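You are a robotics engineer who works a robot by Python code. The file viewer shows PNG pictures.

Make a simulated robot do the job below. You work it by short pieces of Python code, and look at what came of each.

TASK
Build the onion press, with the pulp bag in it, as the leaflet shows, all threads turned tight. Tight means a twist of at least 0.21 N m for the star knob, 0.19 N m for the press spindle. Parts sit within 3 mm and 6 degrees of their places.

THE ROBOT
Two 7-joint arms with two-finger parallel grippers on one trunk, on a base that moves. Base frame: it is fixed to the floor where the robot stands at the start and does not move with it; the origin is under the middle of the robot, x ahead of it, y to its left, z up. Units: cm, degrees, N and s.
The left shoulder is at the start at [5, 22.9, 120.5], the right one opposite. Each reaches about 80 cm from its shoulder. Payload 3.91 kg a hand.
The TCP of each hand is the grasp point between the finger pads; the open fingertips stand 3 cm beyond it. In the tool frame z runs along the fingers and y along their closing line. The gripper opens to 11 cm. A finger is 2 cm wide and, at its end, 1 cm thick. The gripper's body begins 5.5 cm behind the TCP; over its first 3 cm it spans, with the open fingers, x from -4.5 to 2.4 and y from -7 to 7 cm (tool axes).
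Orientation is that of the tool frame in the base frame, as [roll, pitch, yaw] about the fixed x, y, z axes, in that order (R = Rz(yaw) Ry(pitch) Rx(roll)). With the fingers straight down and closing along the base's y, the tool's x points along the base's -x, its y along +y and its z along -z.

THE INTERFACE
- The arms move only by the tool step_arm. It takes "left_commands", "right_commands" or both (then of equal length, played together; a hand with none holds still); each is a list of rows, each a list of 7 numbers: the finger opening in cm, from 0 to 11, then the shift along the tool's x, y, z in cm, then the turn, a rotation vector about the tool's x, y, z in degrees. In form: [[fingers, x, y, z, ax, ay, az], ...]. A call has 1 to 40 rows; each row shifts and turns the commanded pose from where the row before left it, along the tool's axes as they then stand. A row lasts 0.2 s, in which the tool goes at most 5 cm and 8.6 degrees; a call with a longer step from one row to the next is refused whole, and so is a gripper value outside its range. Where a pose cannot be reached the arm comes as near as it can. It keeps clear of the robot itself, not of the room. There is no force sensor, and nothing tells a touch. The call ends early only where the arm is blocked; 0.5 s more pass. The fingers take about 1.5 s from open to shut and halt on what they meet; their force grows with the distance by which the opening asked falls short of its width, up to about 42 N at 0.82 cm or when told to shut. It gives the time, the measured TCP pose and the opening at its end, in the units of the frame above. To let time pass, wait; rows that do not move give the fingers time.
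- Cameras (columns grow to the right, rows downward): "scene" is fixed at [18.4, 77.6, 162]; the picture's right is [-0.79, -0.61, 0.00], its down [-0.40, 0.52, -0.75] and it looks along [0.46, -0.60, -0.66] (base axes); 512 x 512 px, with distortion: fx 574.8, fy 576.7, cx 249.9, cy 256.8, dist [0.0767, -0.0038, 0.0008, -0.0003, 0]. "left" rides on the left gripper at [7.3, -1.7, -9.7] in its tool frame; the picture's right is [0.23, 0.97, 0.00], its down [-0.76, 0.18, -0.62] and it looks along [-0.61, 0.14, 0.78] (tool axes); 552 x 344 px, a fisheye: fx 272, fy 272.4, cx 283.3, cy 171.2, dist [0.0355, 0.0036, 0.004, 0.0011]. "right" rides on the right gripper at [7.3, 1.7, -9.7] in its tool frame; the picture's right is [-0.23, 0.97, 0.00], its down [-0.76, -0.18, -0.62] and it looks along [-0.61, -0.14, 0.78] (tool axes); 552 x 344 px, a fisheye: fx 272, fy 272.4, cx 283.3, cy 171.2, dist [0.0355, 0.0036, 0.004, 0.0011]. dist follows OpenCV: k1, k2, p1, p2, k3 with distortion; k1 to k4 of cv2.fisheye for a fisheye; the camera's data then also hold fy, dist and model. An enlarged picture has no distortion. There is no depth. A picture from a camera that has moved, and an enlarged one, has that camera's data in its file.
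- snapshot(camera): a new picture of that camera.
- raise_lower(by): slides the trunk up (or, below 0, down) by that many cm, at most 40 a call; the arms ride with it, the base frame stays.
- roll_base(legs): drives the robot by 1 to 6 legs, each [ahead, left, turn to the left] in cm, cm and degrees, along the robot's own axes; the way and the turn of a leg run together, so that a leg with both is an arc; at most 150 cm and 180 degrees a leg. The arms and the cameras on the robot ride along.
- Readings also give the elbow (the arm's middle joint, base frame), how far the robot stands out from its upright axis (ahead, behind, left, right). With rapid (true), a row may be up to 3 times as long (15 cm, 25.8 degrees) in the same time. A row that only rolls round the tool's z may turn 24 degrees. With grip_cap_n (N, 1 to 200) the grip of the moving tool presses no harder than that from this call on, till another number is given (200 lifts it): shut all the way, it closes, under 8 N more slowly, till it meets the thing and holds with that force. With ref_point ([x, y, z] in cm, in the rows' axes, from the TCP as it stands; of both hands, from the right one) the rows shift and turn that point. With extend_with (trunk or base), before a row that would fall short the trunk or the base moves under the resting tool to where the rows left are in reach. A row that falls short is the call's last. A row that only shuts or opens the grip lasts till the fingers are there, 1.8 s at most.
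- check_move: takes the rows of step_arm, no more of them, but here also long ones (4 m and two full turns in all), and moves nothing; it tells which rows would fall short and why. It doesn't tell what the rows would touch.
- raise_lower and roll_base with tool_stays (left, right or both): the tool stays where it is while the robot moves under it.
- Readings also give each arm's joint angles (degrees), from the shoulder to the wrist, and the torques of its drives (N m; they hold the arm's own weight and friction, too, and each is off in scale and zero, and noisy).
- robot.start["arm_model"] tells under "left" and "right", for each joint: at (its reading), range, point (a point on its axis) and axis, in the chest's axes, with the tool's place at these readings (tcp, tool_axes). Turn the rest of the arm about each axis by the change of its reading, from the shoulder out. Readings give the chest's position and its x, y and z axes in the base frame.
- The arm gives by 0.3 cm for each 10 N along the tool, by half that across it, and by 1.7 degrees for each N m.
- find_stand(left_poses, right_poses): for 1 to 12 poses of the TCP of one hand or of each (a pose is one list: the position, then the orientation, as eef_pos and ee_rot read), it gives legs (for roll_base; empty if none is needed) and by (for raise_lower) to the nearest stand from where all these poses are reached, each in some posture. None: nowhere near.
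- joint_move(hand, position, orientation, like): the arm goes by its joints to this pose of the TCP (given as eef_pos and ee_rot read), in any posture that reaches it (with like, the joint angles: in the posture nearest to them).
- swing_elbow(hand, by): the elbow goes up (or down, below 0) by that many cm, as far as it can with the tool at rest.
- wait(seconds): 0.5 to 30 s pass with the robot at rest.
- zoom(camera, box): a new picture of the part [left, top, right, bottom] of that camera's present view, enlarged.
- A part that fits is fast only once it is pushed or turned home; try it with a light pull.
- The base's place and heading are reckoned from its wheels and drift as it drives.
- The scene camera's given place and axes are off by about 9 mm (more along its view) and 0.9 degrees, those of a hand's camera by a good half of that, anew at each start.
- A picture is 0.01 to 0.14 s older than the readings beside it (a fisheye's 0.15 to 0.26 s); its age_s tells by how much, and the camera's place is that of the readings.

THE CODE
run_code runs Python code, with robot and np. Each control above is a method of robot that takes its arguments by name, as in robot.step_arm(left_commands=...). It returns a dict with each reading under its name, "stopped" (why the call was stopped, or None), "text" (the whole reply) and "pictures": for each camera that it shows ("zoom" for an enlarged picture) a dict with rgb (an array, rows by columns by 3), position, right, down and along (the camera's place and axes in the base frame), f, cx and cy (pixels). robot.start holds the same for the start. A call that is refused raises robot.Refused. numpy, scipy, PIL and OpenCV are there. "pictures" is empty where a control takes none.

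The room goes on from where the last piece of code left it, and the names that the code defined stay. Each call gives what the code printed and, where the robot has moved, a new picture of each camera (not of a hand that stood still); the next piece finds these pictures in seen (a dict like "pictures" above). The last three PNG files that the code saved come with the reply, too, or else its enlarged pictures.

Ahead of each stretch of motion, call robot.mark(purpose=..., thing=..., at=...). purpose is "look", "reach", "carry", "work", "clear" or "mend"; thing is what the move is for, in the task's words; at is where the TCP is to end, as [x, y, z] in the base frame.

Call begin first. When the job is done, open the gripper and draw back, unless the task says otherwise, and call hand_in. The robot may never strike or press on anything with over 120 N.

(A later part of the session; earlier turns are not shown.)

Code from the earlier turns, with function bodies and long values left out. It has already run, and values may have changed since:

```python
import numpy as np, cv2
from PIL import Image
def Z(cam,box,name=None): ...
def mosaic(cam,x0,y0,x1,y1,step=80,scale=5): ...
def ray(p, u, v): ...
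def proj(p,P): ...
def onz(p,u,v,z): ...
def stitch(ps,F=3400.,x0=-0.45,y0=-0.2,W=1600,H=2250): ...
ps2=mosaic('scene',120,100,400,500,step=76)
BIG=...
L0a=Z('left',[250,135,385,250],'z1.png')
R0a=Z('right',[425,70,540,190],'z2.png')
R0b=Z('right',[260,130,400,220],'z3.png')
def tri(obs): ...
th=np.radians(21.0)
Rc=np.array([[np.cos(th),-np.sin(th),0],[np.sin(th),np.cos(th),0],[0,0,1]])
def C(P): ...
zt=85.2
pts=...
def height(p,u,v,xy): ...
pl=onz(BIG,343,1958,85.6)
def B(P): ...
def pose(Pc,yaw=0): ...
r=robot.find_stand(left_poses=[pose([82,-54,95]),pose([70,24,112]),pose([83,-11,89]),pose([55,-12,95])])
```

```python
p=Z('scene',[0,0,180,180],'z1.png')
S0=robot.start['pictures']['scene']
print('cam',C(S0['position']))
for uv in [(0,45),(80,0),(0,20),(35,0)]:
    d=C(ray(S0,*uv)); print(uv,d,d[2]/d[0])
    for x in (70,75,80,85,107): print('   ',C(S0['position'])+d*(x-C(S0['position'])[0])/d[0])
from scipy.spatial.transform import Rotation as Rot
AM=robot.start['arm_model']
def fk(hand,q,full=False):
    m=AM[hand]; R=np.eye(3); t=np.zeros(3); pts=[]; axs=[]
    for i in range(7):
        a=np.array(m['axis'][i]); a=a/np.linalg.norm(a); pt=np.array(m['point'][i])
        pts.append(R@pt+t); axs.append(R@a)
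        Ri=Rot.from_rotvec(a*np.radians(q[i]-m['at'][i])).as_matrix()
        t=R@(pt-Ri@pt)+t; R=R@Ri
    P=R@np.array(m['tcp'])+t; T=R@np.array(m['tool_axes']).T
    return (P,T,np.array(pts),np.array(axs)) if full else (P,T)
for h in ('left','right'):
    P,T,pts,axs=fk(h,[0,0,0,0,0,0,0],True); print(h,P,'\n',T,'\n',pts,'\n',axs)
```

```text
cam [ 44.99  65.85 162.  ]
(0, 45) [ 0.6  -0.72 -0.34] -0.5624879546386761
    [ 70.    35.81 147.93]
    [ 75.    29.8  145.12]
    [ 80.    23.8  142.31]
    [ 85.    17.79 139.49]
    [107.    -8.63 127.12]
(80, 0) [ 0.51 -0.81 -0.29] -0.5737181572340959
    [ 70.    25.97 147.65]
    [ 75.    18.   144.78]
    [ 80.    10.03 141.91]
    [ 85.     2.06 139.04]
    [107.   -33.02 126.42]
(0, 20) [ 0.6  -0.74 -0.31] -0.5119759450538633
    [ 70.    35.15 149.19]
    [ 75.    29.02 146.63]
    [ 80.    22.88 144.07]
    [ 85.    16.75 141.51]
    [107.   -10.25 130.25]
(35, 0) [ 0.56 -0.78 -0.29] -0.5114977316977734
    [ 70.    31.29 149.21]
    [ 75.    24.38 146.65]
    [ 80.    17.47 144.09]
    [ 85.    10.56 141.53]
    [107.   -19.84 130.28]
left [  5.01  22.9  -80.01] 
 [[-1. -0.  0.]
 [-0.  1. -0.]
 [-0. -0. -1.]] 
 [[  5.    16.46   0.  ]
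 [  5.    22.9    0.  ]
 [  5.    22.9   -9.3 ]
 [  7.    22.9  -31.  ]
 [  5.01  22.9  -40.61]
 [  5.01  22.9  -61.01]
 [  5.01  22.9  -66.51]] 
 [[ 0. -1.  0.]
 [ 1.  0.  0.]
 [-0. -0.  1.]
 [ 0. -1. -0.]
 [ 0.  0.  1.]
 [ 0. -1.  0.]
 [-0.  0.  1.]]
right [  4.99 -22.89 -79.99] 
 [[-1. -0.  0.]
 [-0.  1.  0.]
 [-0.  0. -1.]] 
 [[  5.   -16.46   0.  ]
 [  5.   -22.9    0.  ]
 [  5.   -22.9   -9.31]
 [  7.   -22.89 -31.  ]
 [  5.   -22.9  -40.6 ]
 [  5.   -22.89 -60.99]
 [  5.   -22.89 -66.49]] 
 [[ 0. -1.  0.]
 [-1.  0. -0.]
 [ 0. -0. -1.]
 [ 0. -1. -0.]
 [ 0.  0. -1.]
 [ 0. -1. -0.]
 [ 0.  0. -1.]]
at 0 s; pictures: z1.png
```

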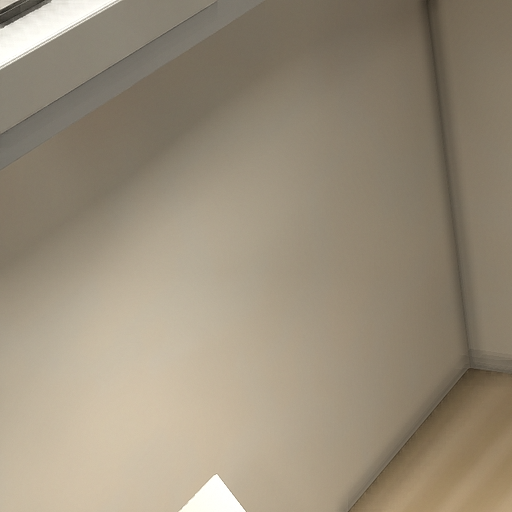

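```python
def Rz(a): a=np.radians(a); return np.array([[np.cos(a),-np.sin(a),0],[np.sin(a),np.cos(a),0],[0,0,1]])
DOWN=np.diag([-1.,1,-1])
def toolR(psi): return Rz(psi)@DOWN
RNG=np.array(AM['right']['range'])
from scipy.optimize import least_squares
def ik(P,T,q0,w=0.02):
    mid=RNG.mean(1); half=(RNG[:,1]-RNG[:,0])/2
    def f(q):
        p,t=fk('right',q)
        return np.r_[p-P,20*Rot.from_matrix(t@T.T).as_rotvec(),w*10*((q-mid)/half)**3]
    s=least_squares(f,np.clip(q0,RNG[:,0]+1,RNG[:,1]-1),bounds=(RNG[:,0],RNG[:,1]),max_nfev=60)
    return s.x,np.linalg.norm(s.fun[:6])
q0=np.array(robot.start['right_joint angles'])
def evalstand(cx,cy,h,zs,poses):
    for n,(P,psi) in poses.items():
        Pc=Rz(-h)@(np.array(P)-[cx,cy,zs]); q,e=ik(Pc,toolR(psi-h),q0)
        el=Rz(h)@fk('right',q,True)[2][3]+[cx,cy,zs]
        print(f'{n:8s} e={e:.2f}',np.round(q),np.round(el))
P1=dict(glass=([82.2,-26.8,91],0),glassP=([60.5,14.7,92],0),pan=([70.4,-13.4,89],45),panP=([70.3,14.8,96.5],-45),s1=([55.3,-12.4,95],90),s1m=([55.3,-12.4,95],-90),s1h=([55.3,-12.4,110],90),s4=([55.3,-26.7,95],90),sP=([70.3,18.3,113],0),sP2=([73.8,14.8,103],90),hoop=([82,-35.7,89.5],0))
evalstand(17.5,9,15,120.5,P1)
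P2=dict(hoop=([82,-35.7,89.5],0),plate=([82,-46.5,90],0),spin=([82,-54.2,95],0),bar=([70.5,-43,89],90),w=([56,-35.4,89],90),post=([70.3,23.8,114],0),ctr=([70.3,14.8,118],0),k1=([83,-11.5,89],0))
print();evalstand(18,-7,45,120.5,P2)
```

```text
glass    e=0.00 [  77.   55.  -89.   50.  -90.   78. -170.] [ 53. -30. 116.]
glassP   e=0.00 [  86.   23. -102.   99.  -96.   77.  -89.] [ 59. -14. 118.]
pan      e=0.71 [  99.   59. -125.   97.  -90.   62. -172.] [ 52. -32. 122.]
panP     e=0.00 [  91.   20. -101.   78.  -87.   80.  -63.] [ 59. -13. 121.]
s1       e=4.89 [ 123.   62. -147.  140. -109.   67. -172.] [ 49. -34. 128.]
s1m      e=0.00 [  66.   80.  -79.  133. -102.   83.  -22.] [ 42. -39. 118.]
s1h      e=6.27 [  76.   67.  -52.  138.  -78.  115. -172.] [ 48. -35. 118.]
s4       e=12.61 [ 117.   79. -147.  139. -124.   85. -172.] [ 43. -39. 122.]
sP       e=0.00 [ 111.   12. -103.   67.  -68.   91. -112.] [ 57.  -9. 131.]
sP2      e=7.93 [ 105.   21. -110.   90.  -90.   73. -172.] [ 58. -14. 127.]
hoop     e=2.71 [  76.   61.  -92.   49.  -90.   72. -172.] [ 51. -33. 116.]

hoop     e=0.00 [  42.  102.  -77.   82.  -74.   57. -158.] [ 58. -43. 124.]
plate    e=0.88 [ 102.  110. -118.   70.  -90.   73. -172.] [ 53. -47. 118.]
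spin     e=4.07 [  87.  113. -102.   68.  -90.   74. -172.] [ 51. -48. 121.]
bar      e=0.00 [ -32.  127.  -67.  100. -148.  -24. -151.] [ 63. -31. 135.]
w        e=0.00 [   0.  128.  -86.  135. -153.    8. -160.] [ 56. -38. 138.]
post     e=0.00 [ 110.   19. -105.   56.  -70.   94.  -99.] [ 64.  -5. 130.]
ctr      e=0.00 [ 119.   35. -107.   77.  -67.   96.  -95.] [ 66. -15. 133.]
k1       e=0.00 [  64.   75.  -80.   85.  -95.   74. -125.] [ 65. -34. 116.]
at 0 s; pictures: none, as the robot has not moved
```

```python
tgt=B([17.0,9,0])[:2]; t=np.radians(36)
V=np.array([[np.sin(t)/t,-(1-np.cos(t))/t],[(1-np.cos(t))/t,np.sin(t)/t]])
v=np.linalg.solve(V,tgt); print(tgt,v)
tcp_end=Rz(36)@np.array([28.5,-3.9,122.5])+[tgt[0],tgt[1],0]
robot.mark(purpose='reach',thing='glass',at=[float(x) for x in tcp_end])
r=robot.roll_base(legs=[[float(v[0]),float(v[1]),36.0]]); print(r['text'])
```

```text
[12.65 14.49] [16.78 10.04]
time: 2.5
left_eef_pos: [22.0, 48.85, 119.93]
left_ee_rot: [-180.0, 0.1, -143.4]
left_finger_gap: 11.04
left_joint angles: [-11.8, 128.5, 45.2, 130.0, -43.5, 85.1, -122.4]
left_joint torques: [5.63, 5.32, 3.26, -4.63, -0.01, 0.01, 0.01]
left_elbow: [-6.11, 58.14, 140.24]
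right_eef_pos: [37.82, 28.79, 122.44]
right_ee_rot: [-180.0, 0.0, -143.4]
right_finger_gap: 11.02
right_joint angles: [110.3, 20.4, -67.6, 113.4, -59.4, 107.5, -78.3]
right_joint torques: [8.98, 0.63, 5.19, -2.86, -0.22, -0.13, -0.03]
right_elbow: [57.93, 8.7, 131.46]
trunk travel left (down, up): [-42.5, 7.8]
robot x, y, heading: [12.57, 14.52, 36.5]
stands out: [39.2, 29.5, 53.3, 38.2]
chest position: [12.73, 14.76, 120.48]
chest axes: [[0.8033, 0.5956, -0.0002], [-0.5956, 0.8033, -0.0004], [-0.0001, 0.0004, 1.0]]
at 2 s; pictures: scene, right, left
```

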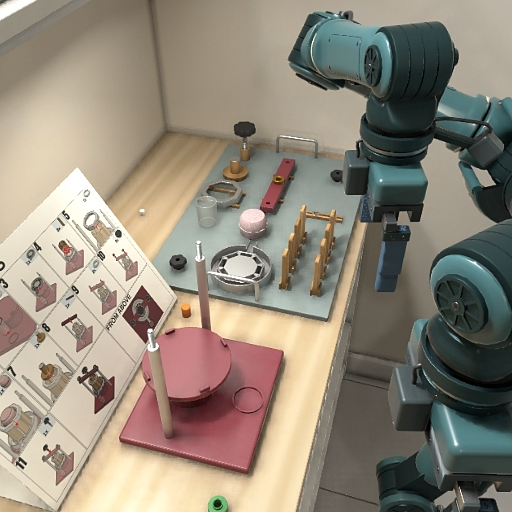

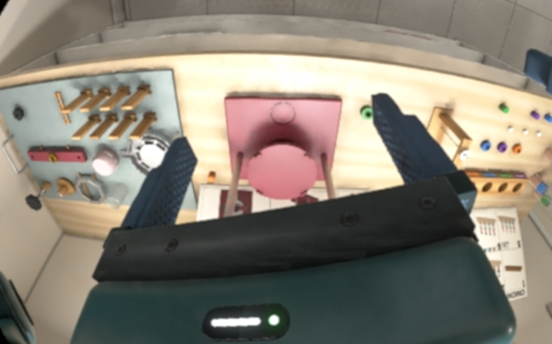

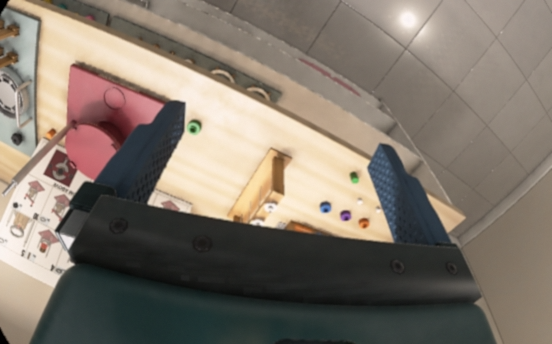

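```python
ST1=r
G1=Z('scene',[300,110,490,300],'z1.png')
Z('left',[0,170,110,290],'z2.png')
R1a=Z('right',[215,85,350,220],'z3.png')
```

```text
at 2 s; pictures: z1.png, z2.png, z3.png
```

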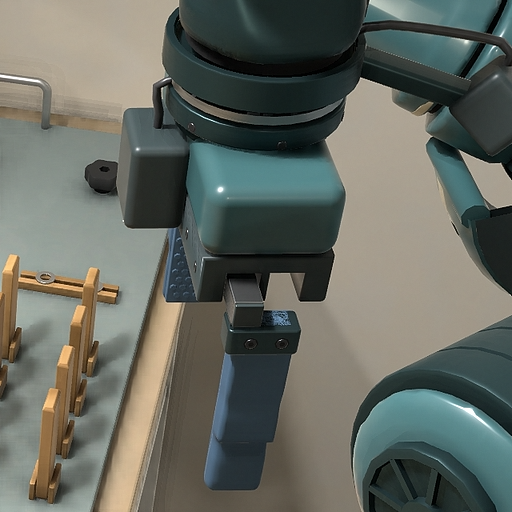

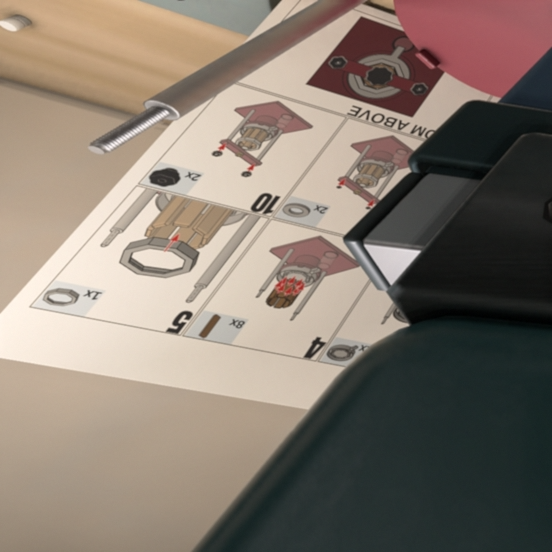

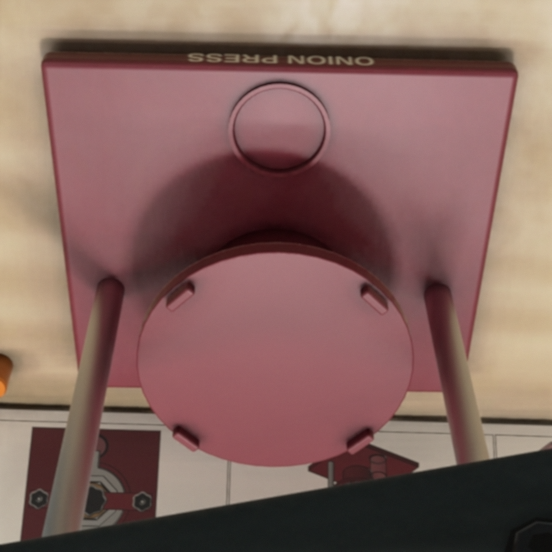

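```python
def rd(r,h='right'):
    P=np.array(r[h+'_eef_pos'],float); R=Rot.from_euler('xyz',r[h+'_ee_rot'],degrees=True).as_matrix()
    return Rc.T@P,Rc.T@R
def psi_of(R): return np.degrees(np.arctan2(-R[1,0],-R[0,0]))
class St: pass
S=St(); S.P,S.R=rd(ST1); S.psi=psi_of(S.R); S.R=toolR(S.psi); S.g=11.0; S.r=ST1; S.log=[]
def Rof(psi,tilt=0): return toolR(psi)@Rot.from_euler('y',tilt,degrees=True).as_matrix()
S.tilt=0.
def plan(wps,v=4.2,w=7.8,rnd=3.0,acc=1.6,vend=0.6):
    # wps: list of (P,psi,grip[,tilt]); rounded corners, eased speed; returns list of states [x,y,z,psi,g,tilt]
    X=[np.r_[S.P,S.psi,S.g,S.tilt]]
    for wp in wps:
        X.append(np.r_[wp[0],wp[1],wp[2],wp[3] if len(wp)>3 else 0.])
    X=np.array(X,float)
    def ln(d): return max(np.linalg.norm(d[:3]),np.hypot(d[3],d[5])*v/w,abs(d[4])*0.8,1e-6)
    D=[X[0]]
    for i in range(1,len(X)):
        if i<len(X)-1:
            la,lb=ln(X[i]-X[i-1]),ln(X[i+1]-X[i]); rr=rnd[i-1] if hasattr(rnd,'__len__') else rnd
            ra=min(rr,la*(0.5 if i>1 else 0.8)); rb=min(rr,lb*(0.5 if i<len(X)-2 else 0.8))
            a=X[i]+(X[i-1]-X[i])*ra/la; b=X[i]+(X[i+1]-X[i])*rb/lb
            for t in np.linspace(0,1,15): D.append((1-t)**2*a+2*t*(1-t)*X[i]+t*t*b)
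        else: D.append(X[i])
    D=np.array(D); s=np.r_[0,np.cumsum([ln(d) for d in np.diff(D,axis=0)])]; Lt=s[-1]
    n=1
    while True:
        st=np.array([min(v,acc*(k+0.7),vend+acc*0.75*(n-1-k)) for k in range(n)])
        if st.sum()>=Lt: break
        n+=1
    ss=np.cumsum(st)*Lt/st.sum()
    return np.array([[np.interp(x,s,D[:,j]) for j in range(6)] for x in ss])
def torows(states):
    P,R=S.P.copy(),Rof(S.psi,S.tilt); rows=[]
    for x in states:
        Rn=Rof(x[3],x[5]); d=R.T@(x[:3]-P); rv=np.degrees(Rot.from_matrix(R.T@Rn).as_rotvec())
        rows.append([float(np.clip(x[4],0,11))]+[float(a) for a in d]+[float(a) for a in rv]); P,R=x[:3],Rn
    return rows
def rep(r):
    P,R=rd(r); dR=np.degrees(Rot.from_matrix(R@Rof(S.psi,S.tilt).T).as_rotvec())
    print('t',r['time'],'cmd',S.P,round(S.psi,2),'meas-cmd',P-S.P,dR,'gap',r['right_finger_gap'],'stop',r['stopped'])
    print('   q',r['right_joint angles'],'tau',r['right_joint torques'],'chest',C(r['chest position']),'elb',C(r['right_elbow']))
def run(states,**kw):
    for i in range(0,len(states),40):
        ch=states[i:i+40]
        r=robot.step_arm(right_commands=torows(ch),**kw)
        x=ch[-1]; S.P=x[:3].copy(); S.psi=x[3]; S.g=x[4]; S.tilt=x[5]; S.R=Rof(S.psi,S.tilt); S.r=r
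        S.log.append((S.P.copy(),S.psi,S.tilt,r))
        if r['stopped']: print(r['text']); break
    rep(r); return r
def chk(states):
    r=robot.check_move(right_commands=torows(states[:40])); print(len(states),'rows:',r['text']); return r
def go(wps,cap=None,**k):
    st=plan(wps,**k); return run(st,**({'grip_cap_n':cap} if cap else {}))
def mark(purpose,thing,P): robot.mark(purpose=purpose,thing=thing,at=[float(round(x,1)) for x in B(P)])
print(S.P,S.psi)
R1b=Z('right',[0,70,180,220],'z1.png')
st=plan([([66,-8,116],-12,9),([82.4,-27,100],-35,7.0)],rnd=10)
print(st); chk(st)
```

```text
[ 45.63  13.32 122.44] 15.599999999999996
[[ 46.33  12.58 122.22  14.64  10.93   0.  ]
 [ 48.05  10.79 121.67  12.31  10.76   0.  ]
 [ 50.7    8.01 120.83   8.72  10.5    0.  ]
 [ 53.36   5.23 120.     5.13  10.24   0.  ]
 [ 56.01   2.46 119.16   1.53   9.98   0.  ]
 [ 58.66  -0.32 118.32  -2.06   9.72   0.  ]
 [ 61.29  -3.09 117.4   -5.63   9.46   0.  ]
 [ 63.85  -5.83 116.23  -9.12   9.19   0.  ]
 [ 66.32  -8.53 114.79 -12.52   8.93   0.  ]
 [ 68.69 -11.17 113.09 -15.79   8.66   0.  ]
 [ 70.95 -13.73 111.16 -18.94   8.4    0.  ]
 [ 73.12 -16.25 109.05 -21.98   8.13   0.  ]
 [ 75.28 -18.76 106.94 -25.02   7.87   0.  ]
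 [ 77.45 -21.27 104.83 -28.06   7.6    0.  ]
 [ 79.62 -23.77 102.72 -31.1    7.34   0.  ]
 [ 81.16 -25.57 101.21 -33.26   7.15   0.  ]
 [ 82.09 -26.64 100.3  -34.57   7.04   0.  ]
 [ 82.4  -27.   100.   -35.     7.     0.  ]]
18 rows: every row is in reach
at 2 s; pictures: scene, z1.png
```

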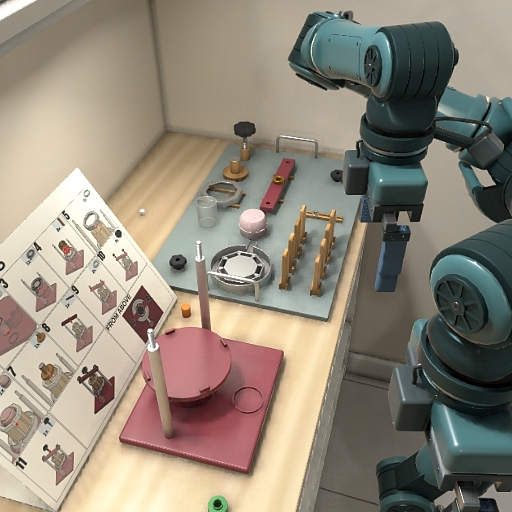

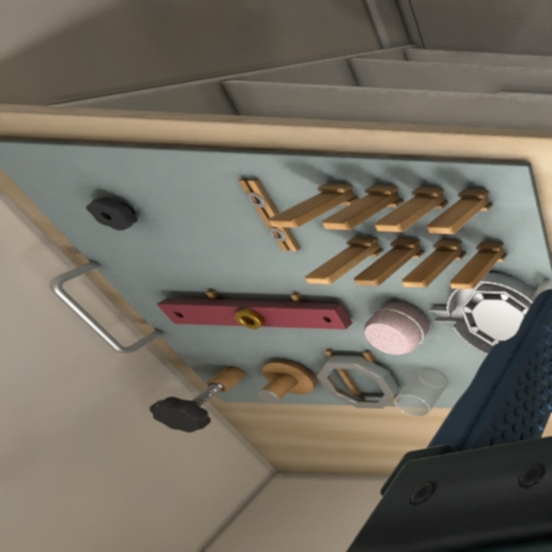

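```python
import time
VIEWS=[]
def grab(boxes=None,cam='right'):
    if boxes is None: boxes=[[x,y,x+100,y+100] for y in (0,80,150) for x in (40,130,220,310,400)]
    tiles=[Z(cam,[int(a) for a in b]) for b in boxes]
    snap=robot.snapshot(camera=cam)['pictures'][cam]
    G=dict(tiles=tiles,snap=snap,cam=cam,P=S.P.copy(),R=S.R.copy(),psi=S.psi,r=S.r,id=len(VIEWS))
    G['o']=Rc.T@np.array(tiles[0]['position']); M=Rc.T@np.array([tiles[0]['right'],tiles[0]['down'],tiles[0]['along']]).T
    U,_,Vt=np.linalg.svd(M); G['M']=U@Vt
    VIEWS.append(G); return G
def sample(G,dirs):
    # dirs: (h,w,3) in the camera's axes
    h,w=dirs.shape[:2]; z=np.maximum(dirs[...,2],1e-3); X=dirs[...,0]/z; Y=dirs[...,1]/z
    sn=G['snap']; p=dict(sn); p.update(position=np.zeros(3),right=[1,0,0],down=[0,1,0],along=[0,0,1])
    if G['cam']=='scene':
        r2=X*X+Y*Y; k=sn['dist']; fac=1+k[0]*r2+k[1]*r2*r2
        uv=np.stack([sn['cx']+sn['f']*X*fac,sn['cy']+sn['fy']*Y*fac],-1).astype(np.float32)
    else: uv=proj(p,dirs.reshape(-1,3)).reshape(h,w,2).astype(np.float32)
    wt=np.full((h,w),1e-4,np.float32); out=cv2.remap(sn['rgb'],uv[...,0],uv[...,1],cv2.INTER_CUBIC).astype(np.float32)*1e-4
    for t in G['tiles']:
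        u=(X*t['f']+t['cx']).astype(np.float32); v=(Y*t['f']+t['cy']).astype(np.float32); H,W=t['rgb'].shape[:2]
        m=np.clip(np.minimum(np.minimum(u,W-1-u),np.minimum(v,H-1-v))/25,0,1).astype(np.float32)
        if m.max()<=0: continue
        m*=(t['f']/1000)**4
        out+=cv2.remap(t['rgb'],u,v,cv2.INTER_CUBIC)*m[...,None]; wt+=m
    return np.clip(out/wt[...,None],0,255).astype(np.uint8)
t0=time.time(); V0=grab([[x,y,x+100,y+100] for y in (60,140) for x in (0,90,180,270,360)]); print(time.time()-t0)
for t in V0['tiles']: print(t['f'],t['cx'],t['cy'])
P,R=rd(ST1); print(R.T@(V0['o']-P)); print(np.round(R.T@V0['M'],4).tolist())
Image.fromarray(V0['tiles'][1]['rgb']).save('z1.png')
```

```text
18.55220937728882
618.4 1034.7 493.3
1030.5 918.2 561.5
1350.5 566.7 607.5
1370.4 73.6 608.3
1102.1 -318.9 572.5
679.0 1082.6 202.7
1100.1 943.5 182.8
1405.7 569.2 170.8
1432.4 71.3 170.5
1169.6 -338.4 179.8
[ 7.12  1.58 -9.92]
[[-0.2277, -0.7618, -0.6065], [0.9737, -0.1786, -0.1414], [-0.0006, -0.6227, 0.7824]]
at 2 s; pictures: z1.png
```

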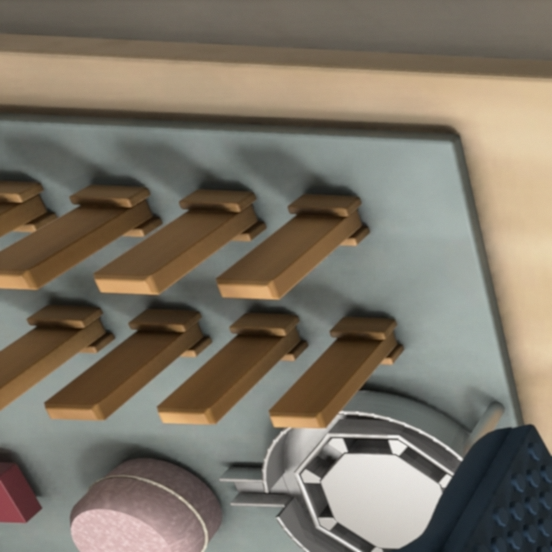

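```python
mark('reach','glass',[82.4,-27,91])
r=run(st)
def campose_tool(G): return G['R'].T@(G['o']-G['P']), G['R'].T@G['M']
V1=grab()
for G in VIEWS: a,b=campose_tool(G); print(a,np.round(b,4).tolist())
```

```text
t 6.4 cmd [ 82.4 -27.  100. ] -35.0 meas-cmd [ 0.05 -0.05  0.03] [ 0.39 -0.15 -0.  ] gap 7.05 stop None
   q [88.2, 57.3, -91.0, 51.9, -88.9, 87.3, -134.8] tau [10.72, 0.46, 5.33, -0.38, -0.27, -0.22, 0.05] chest [ 17.14   9.35 120.92] elb [ 52.54 -30.49 120.45]
[ 7.12  1.58 -9.92] [[-0.2277, -0.7618, -0.6065], [0.9737, -0.1786, -0.1414], [-0.0006, -0.6227, 0.7824]]
[ 7.11  1.59 -9.78] [[-0.2282, -0.763, -0.6048], [0.9736, -0.182, -0.1377], [-0.005, -0.6202, 0.7844]]
at 6 s; pictures: scene, right, 095_zoom.png, 096_zoom.png, 097_zoom.png
```

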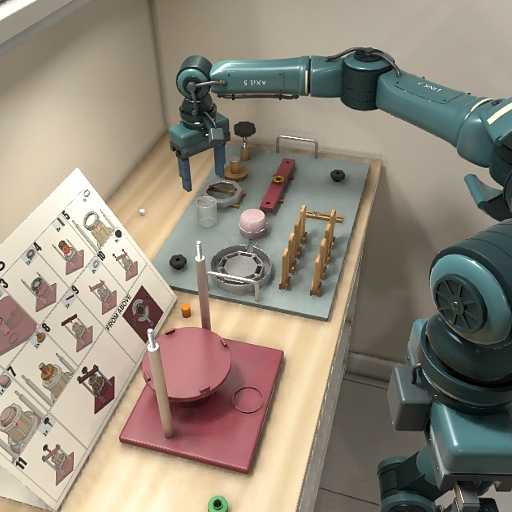

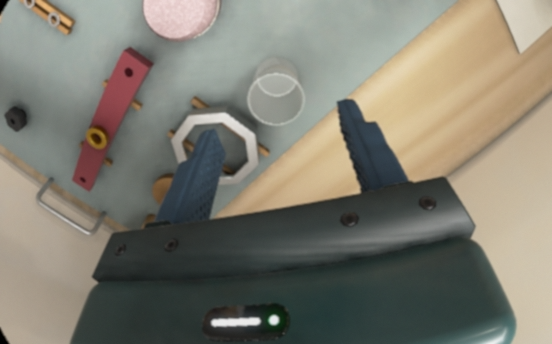

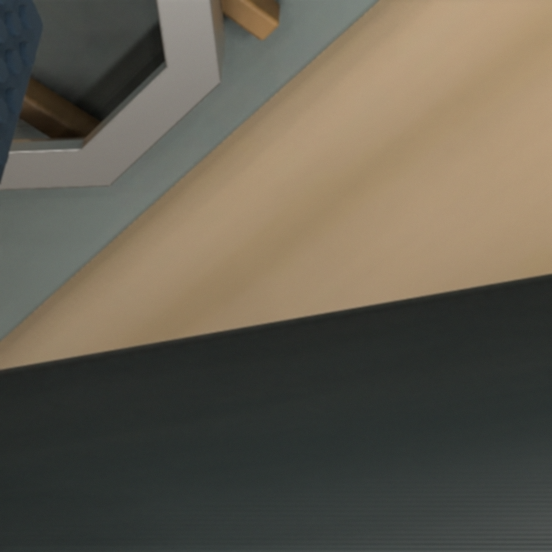

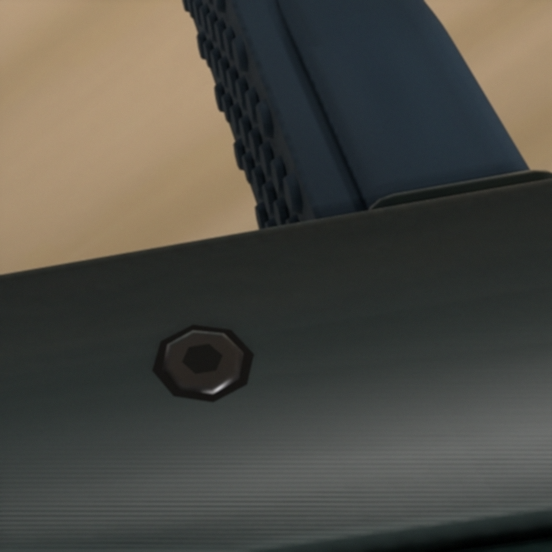

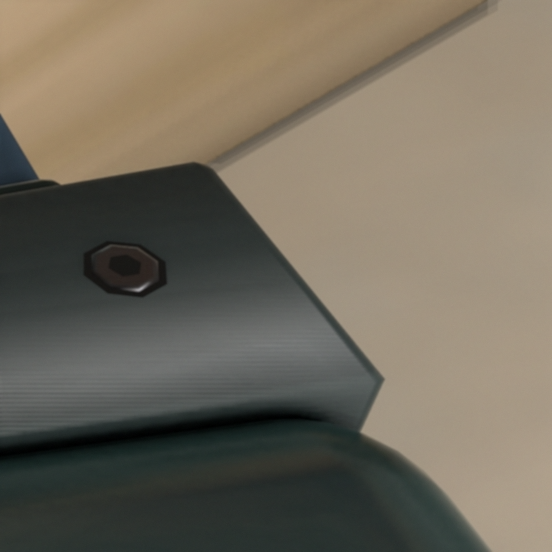

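```python
from PIL import ImageDraw
M0=np.array([[-0.2277,-0.7618,-0.6065],[0.9737,-0.1786,-0.1414],[-0.0006,-0.6227,0.7824]]); U,_,Vt=np.linalg.svd(M0); M0=U@Vt
c0=np.array([7.27,1.69,-9.7])
CAL=dict(dc=np.zeros(3),dr=np.zeros(3),sdc=np.zeros(3),sdr=np.zeros(3))
def toolpose(G):
    if 'TP' in G: return G['TP'],G['TR']
    R=G['M']@M0.T; return G['o']-R@c0,R
def cam(G):
    if G['cam']=='scene': return G['o']+CAL['sdc'],Rot.from_rotvec(np.radians(CAL['sdr'])).as_matrix()@G['M']
    P,R=toolpose(G); return P+R@(c0+CAL['dc']),R@Rot.from_rotvec(np.radians(CAL['dr'])).as_matrix()@M0
def camtool(): return c0+CAL['dc'],Rot.from_rotvec(np.radians(CAL['dr'])).as_matrix()@M0
def planeview(G,O,ex,ey,hx,hy,res=60,tool=False,grid=1.0,gain=1.0):
    o,M=camtool() if tool else cam(G)
    W,H=int(2*hx*res),int(2*hy*res); a,b=np.meshgrid((np.arange(W)-W/2)/res,(np.arange(H)-H/2)/res)
    O,ex,ey=[np.array(x,float) for x in (O,ex,ey)]
    pts=O+a[...,None]*ex+b[...,None]*ey
    im=sample(G,(pts-o)@M)
    if gain!=1: im=(255*(im/255.)**(1/gain)).astype(np.uint8)
    return dict(rgb=im,O=O,ex=ex,ey=ey,res=res,W=W,H=H,G=G,o=o,M=M,tool=tool)
def pv_pt(V,u,v): return V['O']+V['ex']*(u-V['W']/2)/V['res']+V['ey']*(v-V['H']/2)/V['res']
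def pv_dir(V,u,v): d=V['M'].T@(pv_pt(V,u,v)-V['o']); return d/np.linalg.norm(d)
def pv_uv(V,X):
    X=np.atleast_2d(X); n=np.cross(V['ex'],V['ey']); d=X-V['o']; t=((V['O']-V['o'])@n)/(d@n); Q=V['o']+d*t[:,None]-V['O']
    return np.c_[Q@V['ex']*V['res']+V['W']/2,Q@V['ey']*V['res']+V['H']/2]
def top(G,P,h=4,res=80,hy=None,gain=1.0): return planeview(G,P,[0,-1,0],[-1,0,0],h,hy or h,res,gain=gain)
def show(V,name,curves=(),ticks=True):
    im=V['rgb'].copy()
    cols=[(255,0,0),(0,200,0),(0,80,255),(255,0,255),(0,220,220),(255,160,0)]
    for i,c in enumerate(curves):
        uv=V['uv'](c) if 'uv' in V else pv_uv(V,c)
        if len(uv)==1: cv2.drawMarker(im,tuple(int(round(x)) for x in uv[0]),cols[i%6],cv2.MARKER_CROSS,11,1)
        else: cv2.polylines(im,[np.round(uv*16).astype(np.int32)],False,cols[i%6],1,cv2.LINE_AA,4)
    if ticks:
        for u in range(0,im.shape[1],100): cv2.line(im,(u,0),(u,8),(255,255,0),1); cv2.putText(im,str(u),(u+2,18),0,0.35,(255,255,0))
        for u in range(100,im.shape[0],100): cv2.line(im,(0,u),(8,u),(255,255,0),1); cv2.putText(im,str(u),(10,u+4),0,0.35,(255,255,0))
    if name: Image.fromarray(im).save(name)
    return im
def circ(P,r,n=72): a=np.linspace(0,2*np.pi,n+1); return np.array(P,float)+r*np.c_[np.cos(a),np.sin(a),0*a]
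def fingerlines(g): return [np.array([[1,s*g/2,-3],[1,s*g/2,3],[1,s*(g/2+1),3],[1,s*(g/2+1),-3]]) for s in(-1,1)]+[np.array([[1,s*g/2,3],[-1,s*g/2,3],[-1,s*g/2,-3]]) for s in(-1,1)]
F1=planeview(V1,[1,0,0],[0,1,0],[0,0,-1],6.5,5,100,tool=True,gain=1.6); show(F1,'z1.png',fingerlines(7.0))
T=top(V1,[82.4,-27,90.6],5,80); show(T,'z2.png',[[[82.4,-27,90.6]]])
F0=planeview(V0,[1,0,0],[0,1,0],[0,0,-1],8,5,80,tool=True,gain=1.6); show(F0,'z3.png',fingerlines(11.0))
```

```text
at 6 s; pictures: z1.png, z2.png, z3.png
```

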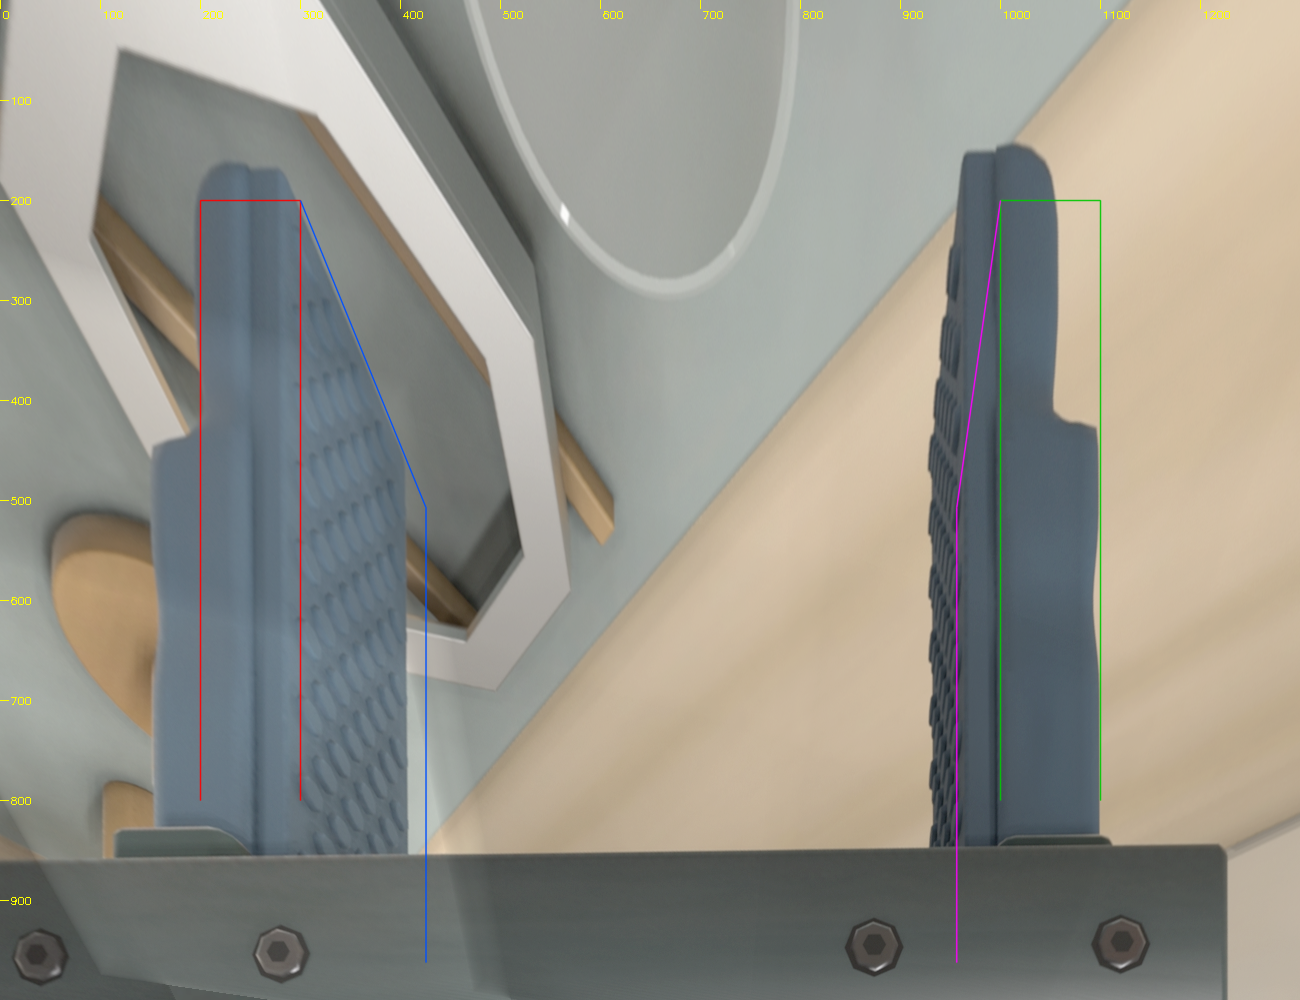

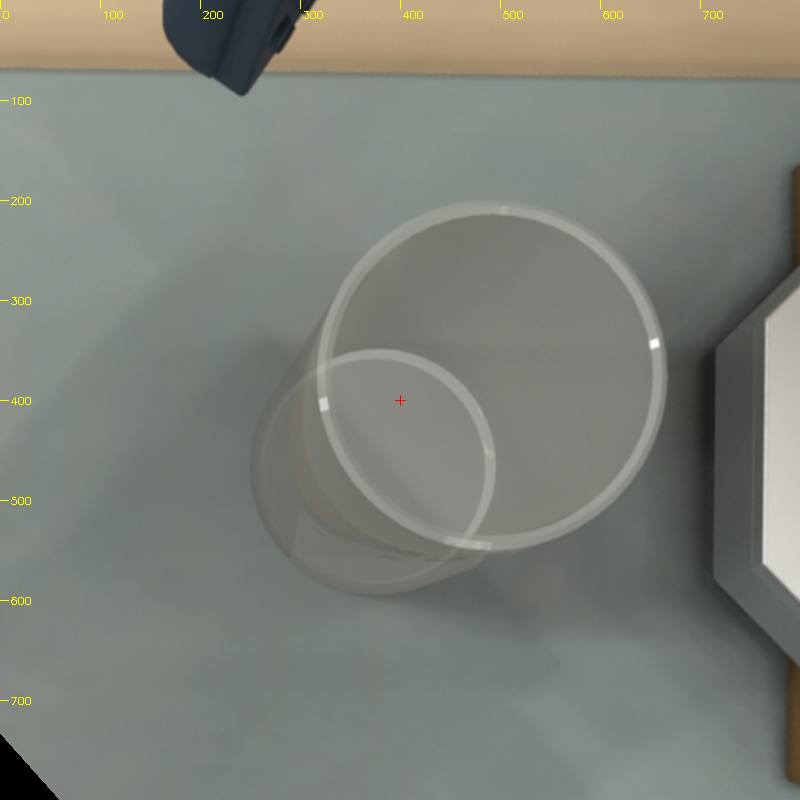

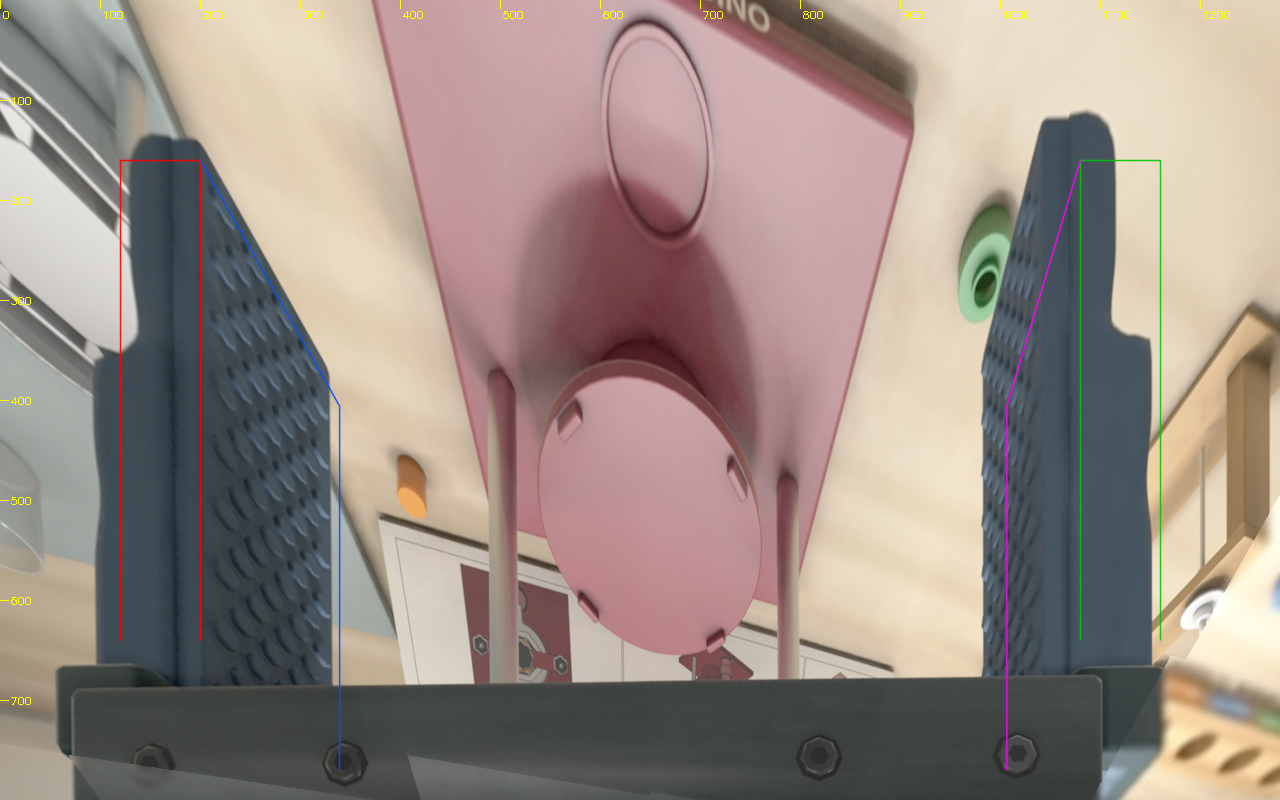

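```python
GS=dict(tiles=ps2,snap=S0,cam='scene',id='S',o=Rc.T@np.array(S0['position']))
M=Rc.T@np.array([S0['right'],S0['down'],S0['along']]).T; U,_,Vt=np.linalg.svd(M); GS['M']=U@Vt
LM=dict(barh1=[70.6,-34.4,87.4],barh2=[70.5,-52,87.4],nut=[70.5,-43.2,88.1],w1=[60,-35.5,86.1],w2=[56,-35.4,86.1],knob2=[57.9,-51.1,87.0],glass=[82.2,-26.8,90.6],hoop=[81.85,-35.7,87.6],bag=[71.7,-26.7,89.3],leaf=[80.07,-4.03,84.2])
def sheet(Gs,names,name,h=2.5,res=60,marks=None):
    out={}; rows=[]
    for G in Gs:
        row=[]
        for n in names:
            hh=h; V=top(G,LM[n],hh,res,gain=1.3); out[(G['id'],n)]=V
            im=show(V,None,[[LM[n]]] if marks else [],ticks=False); cv2.putText(im,f"{G['id']} {n}",(3,12),0,0.4,(255,255,0)); im[0]=255; im[:,0]=255; row.append(im)
        rows.append(np.hstack(row))
    Image.fromarray(np.vstack(rows)).save(name); return out
PV=sheet([GS,V0,V1],['barh1','barh2','nut','w1','w2'],'z1.png')
PV.update(sheet([GS,V0,V1],['knob2','glass','hoop'],'z2.png',h=5,res=40))
```

```text
at 6 s; pictures: z1.png, z2.png
```

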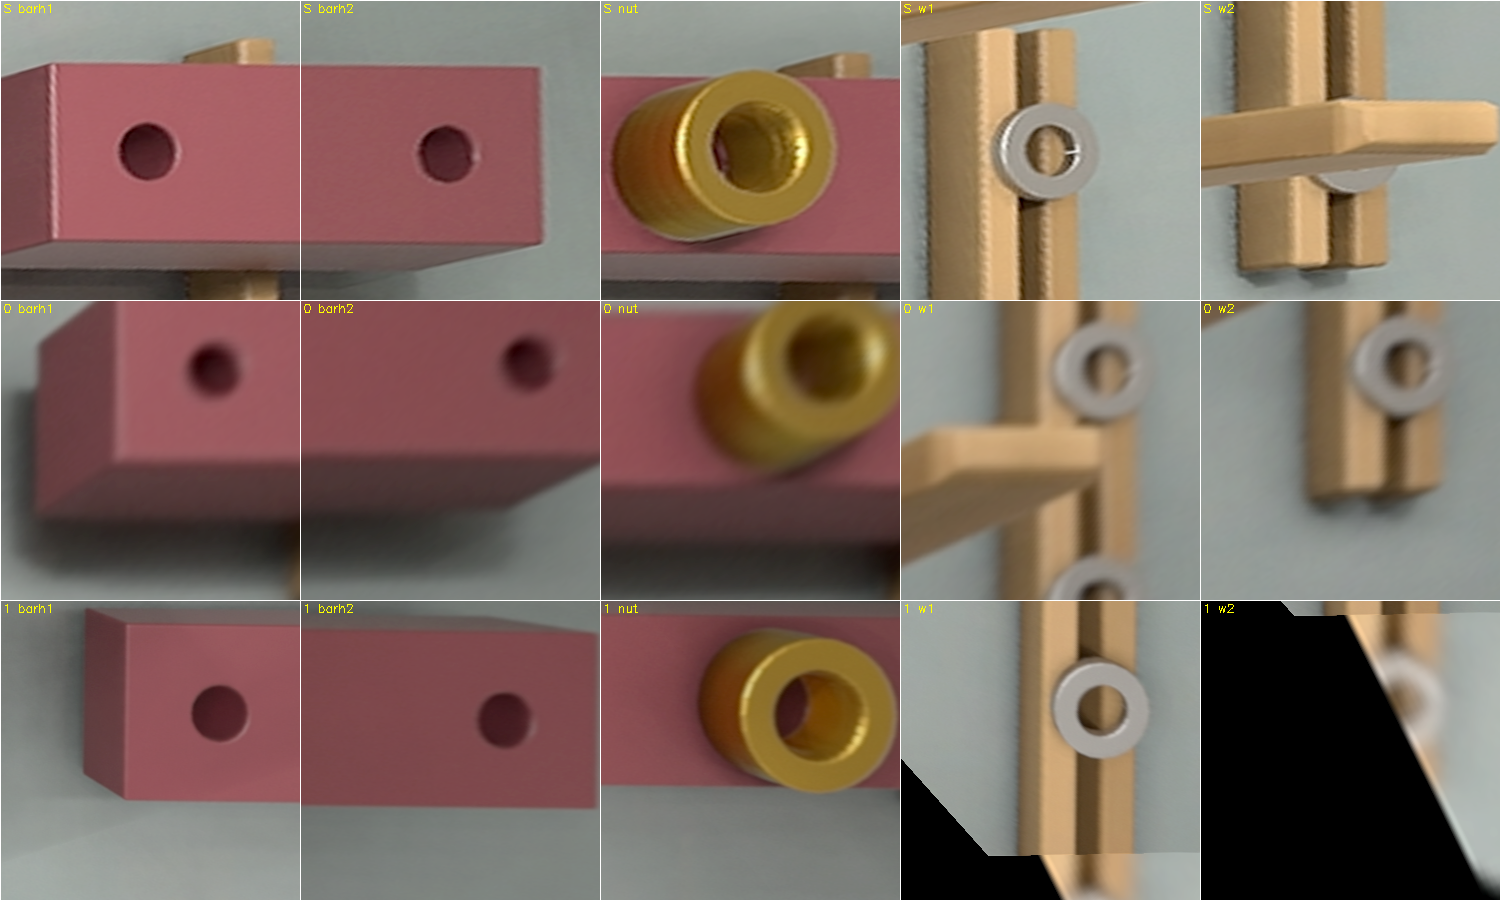

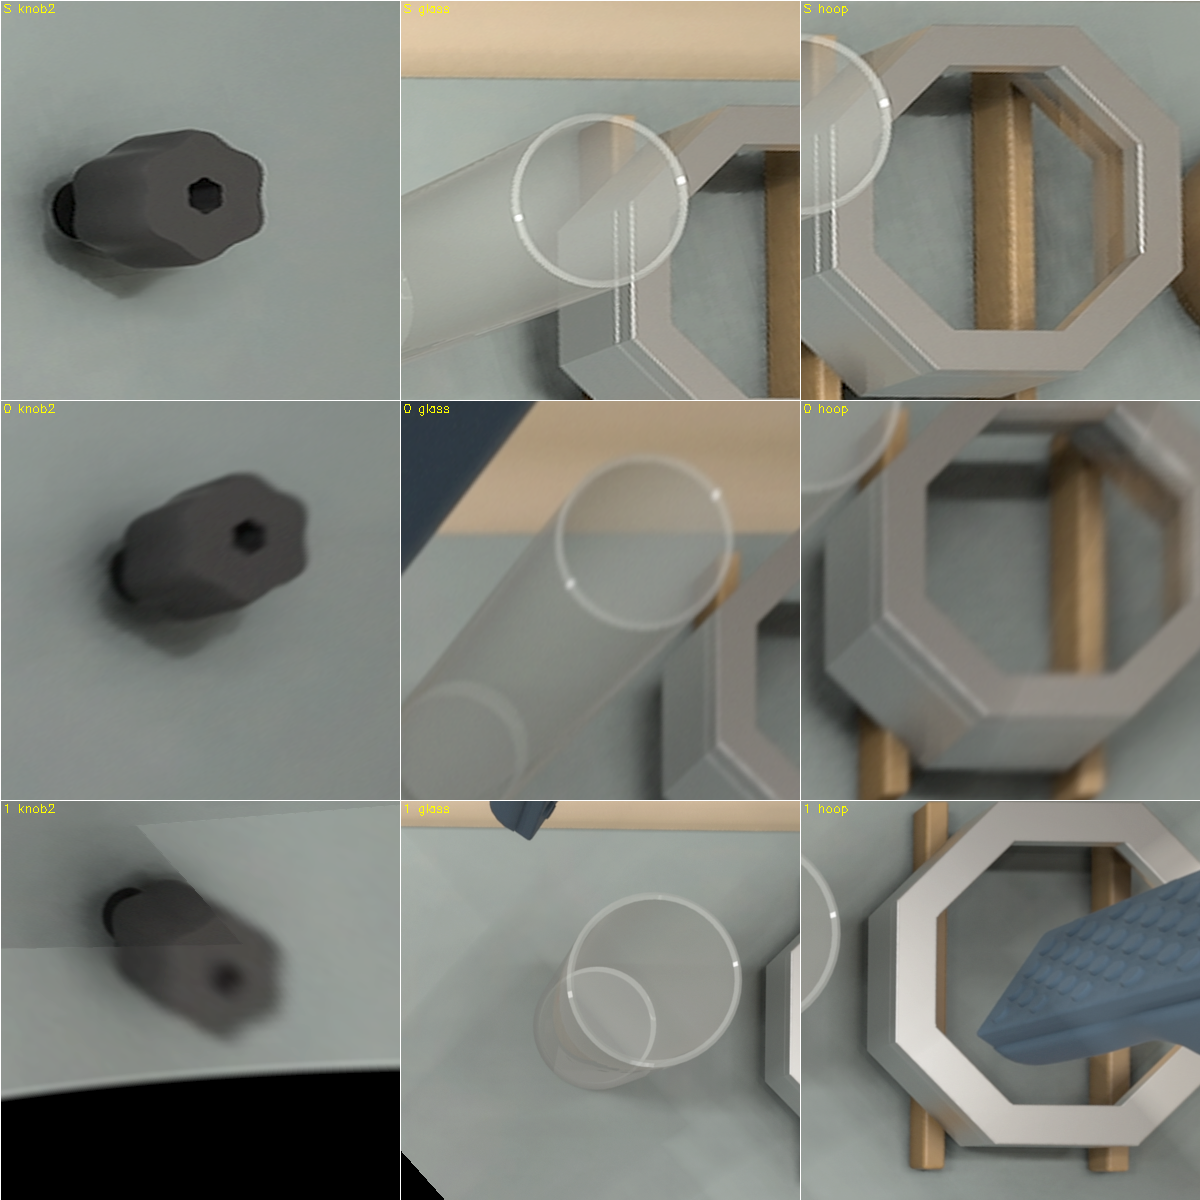

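```python
OBS=[]  # (name,G,dir,sigma_rad)
def ob(name,V,u,v,s=1.0): OBS.append((name,V['G'],pv_dir(V,u,v),s))
for (gid,n,u,v) in [('S','barh1',148,151),('S','barh2',446,154),('S','nut',757,147),('S','w1',1049,150),
 (0,'barh1',214,370),(0,'barh2',528,364),(0,'nut',829,354),(0,'w1',1105,370),(0,'w2',1407,366),
 (1,'barh1',219,713),(1,'barh2',504,720),(1,'nut',819,716),(1,'w1',1101,710)]:
    ob(n,PV[(gid,n)],u%300,v%300)
for (gid,n,u,v) in [('S','knob2',205,195),('S','glass',600,200),(0,'knob2',249,537),(0,'glass',644,542),(1,'knob2',227,978),(1,'glass',654,980)]:
    ob(n,PV[(gid,n)],u%400,v%400,2 if n=='knob2' else 1)
for gid,pts in {'S':[(875,250),(952,330),(1061,330),(949,66)],0:[(926,594),(1005,673),(1115,673),None],1:[(937,1026),(1014,1104),(1122,1105),(1014,841)]}.items():
    for i,p in enumerate(pts):
        if p: ob('hoopv%d'%i,PV[(gid,'hoop')],p[0]%400,p[1]%400,1.3); LM['hoopv%d'%i]=list(pv_pt(PV[(gid,'hoop')],p[0]%400,p[1]%400))
LM.update(ring=[60.45,14.7,86.0],lugFL=[65.66,19.29,92.8],lugFR=[65.8,10.21,92.8],lugBR=[74.73,10.51,92.8],lugBL=[74.61,19.48,92.8],sa1=[55.4,-12.4,93.7],sa4=[55.3,-26.7,93.7],sb1=[61.3,-12.4,93.7],sb4=[61.2,-26.6,93.7])
PV.update(sheet([GS,V0],['ring','lugFL','lugFR','lugBR','lugBL'],'z1.png',h=3,res=50))
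PV.update(sheet([GS,V0],['sa1','sa4','sb1','sb4'],'z2.png',h=3,res=50))
G2=Z('scene',[160,110,245,195],'z3.png')
```

```text
at 6 s; pictures: z1.png, z2.png, z3.png
```

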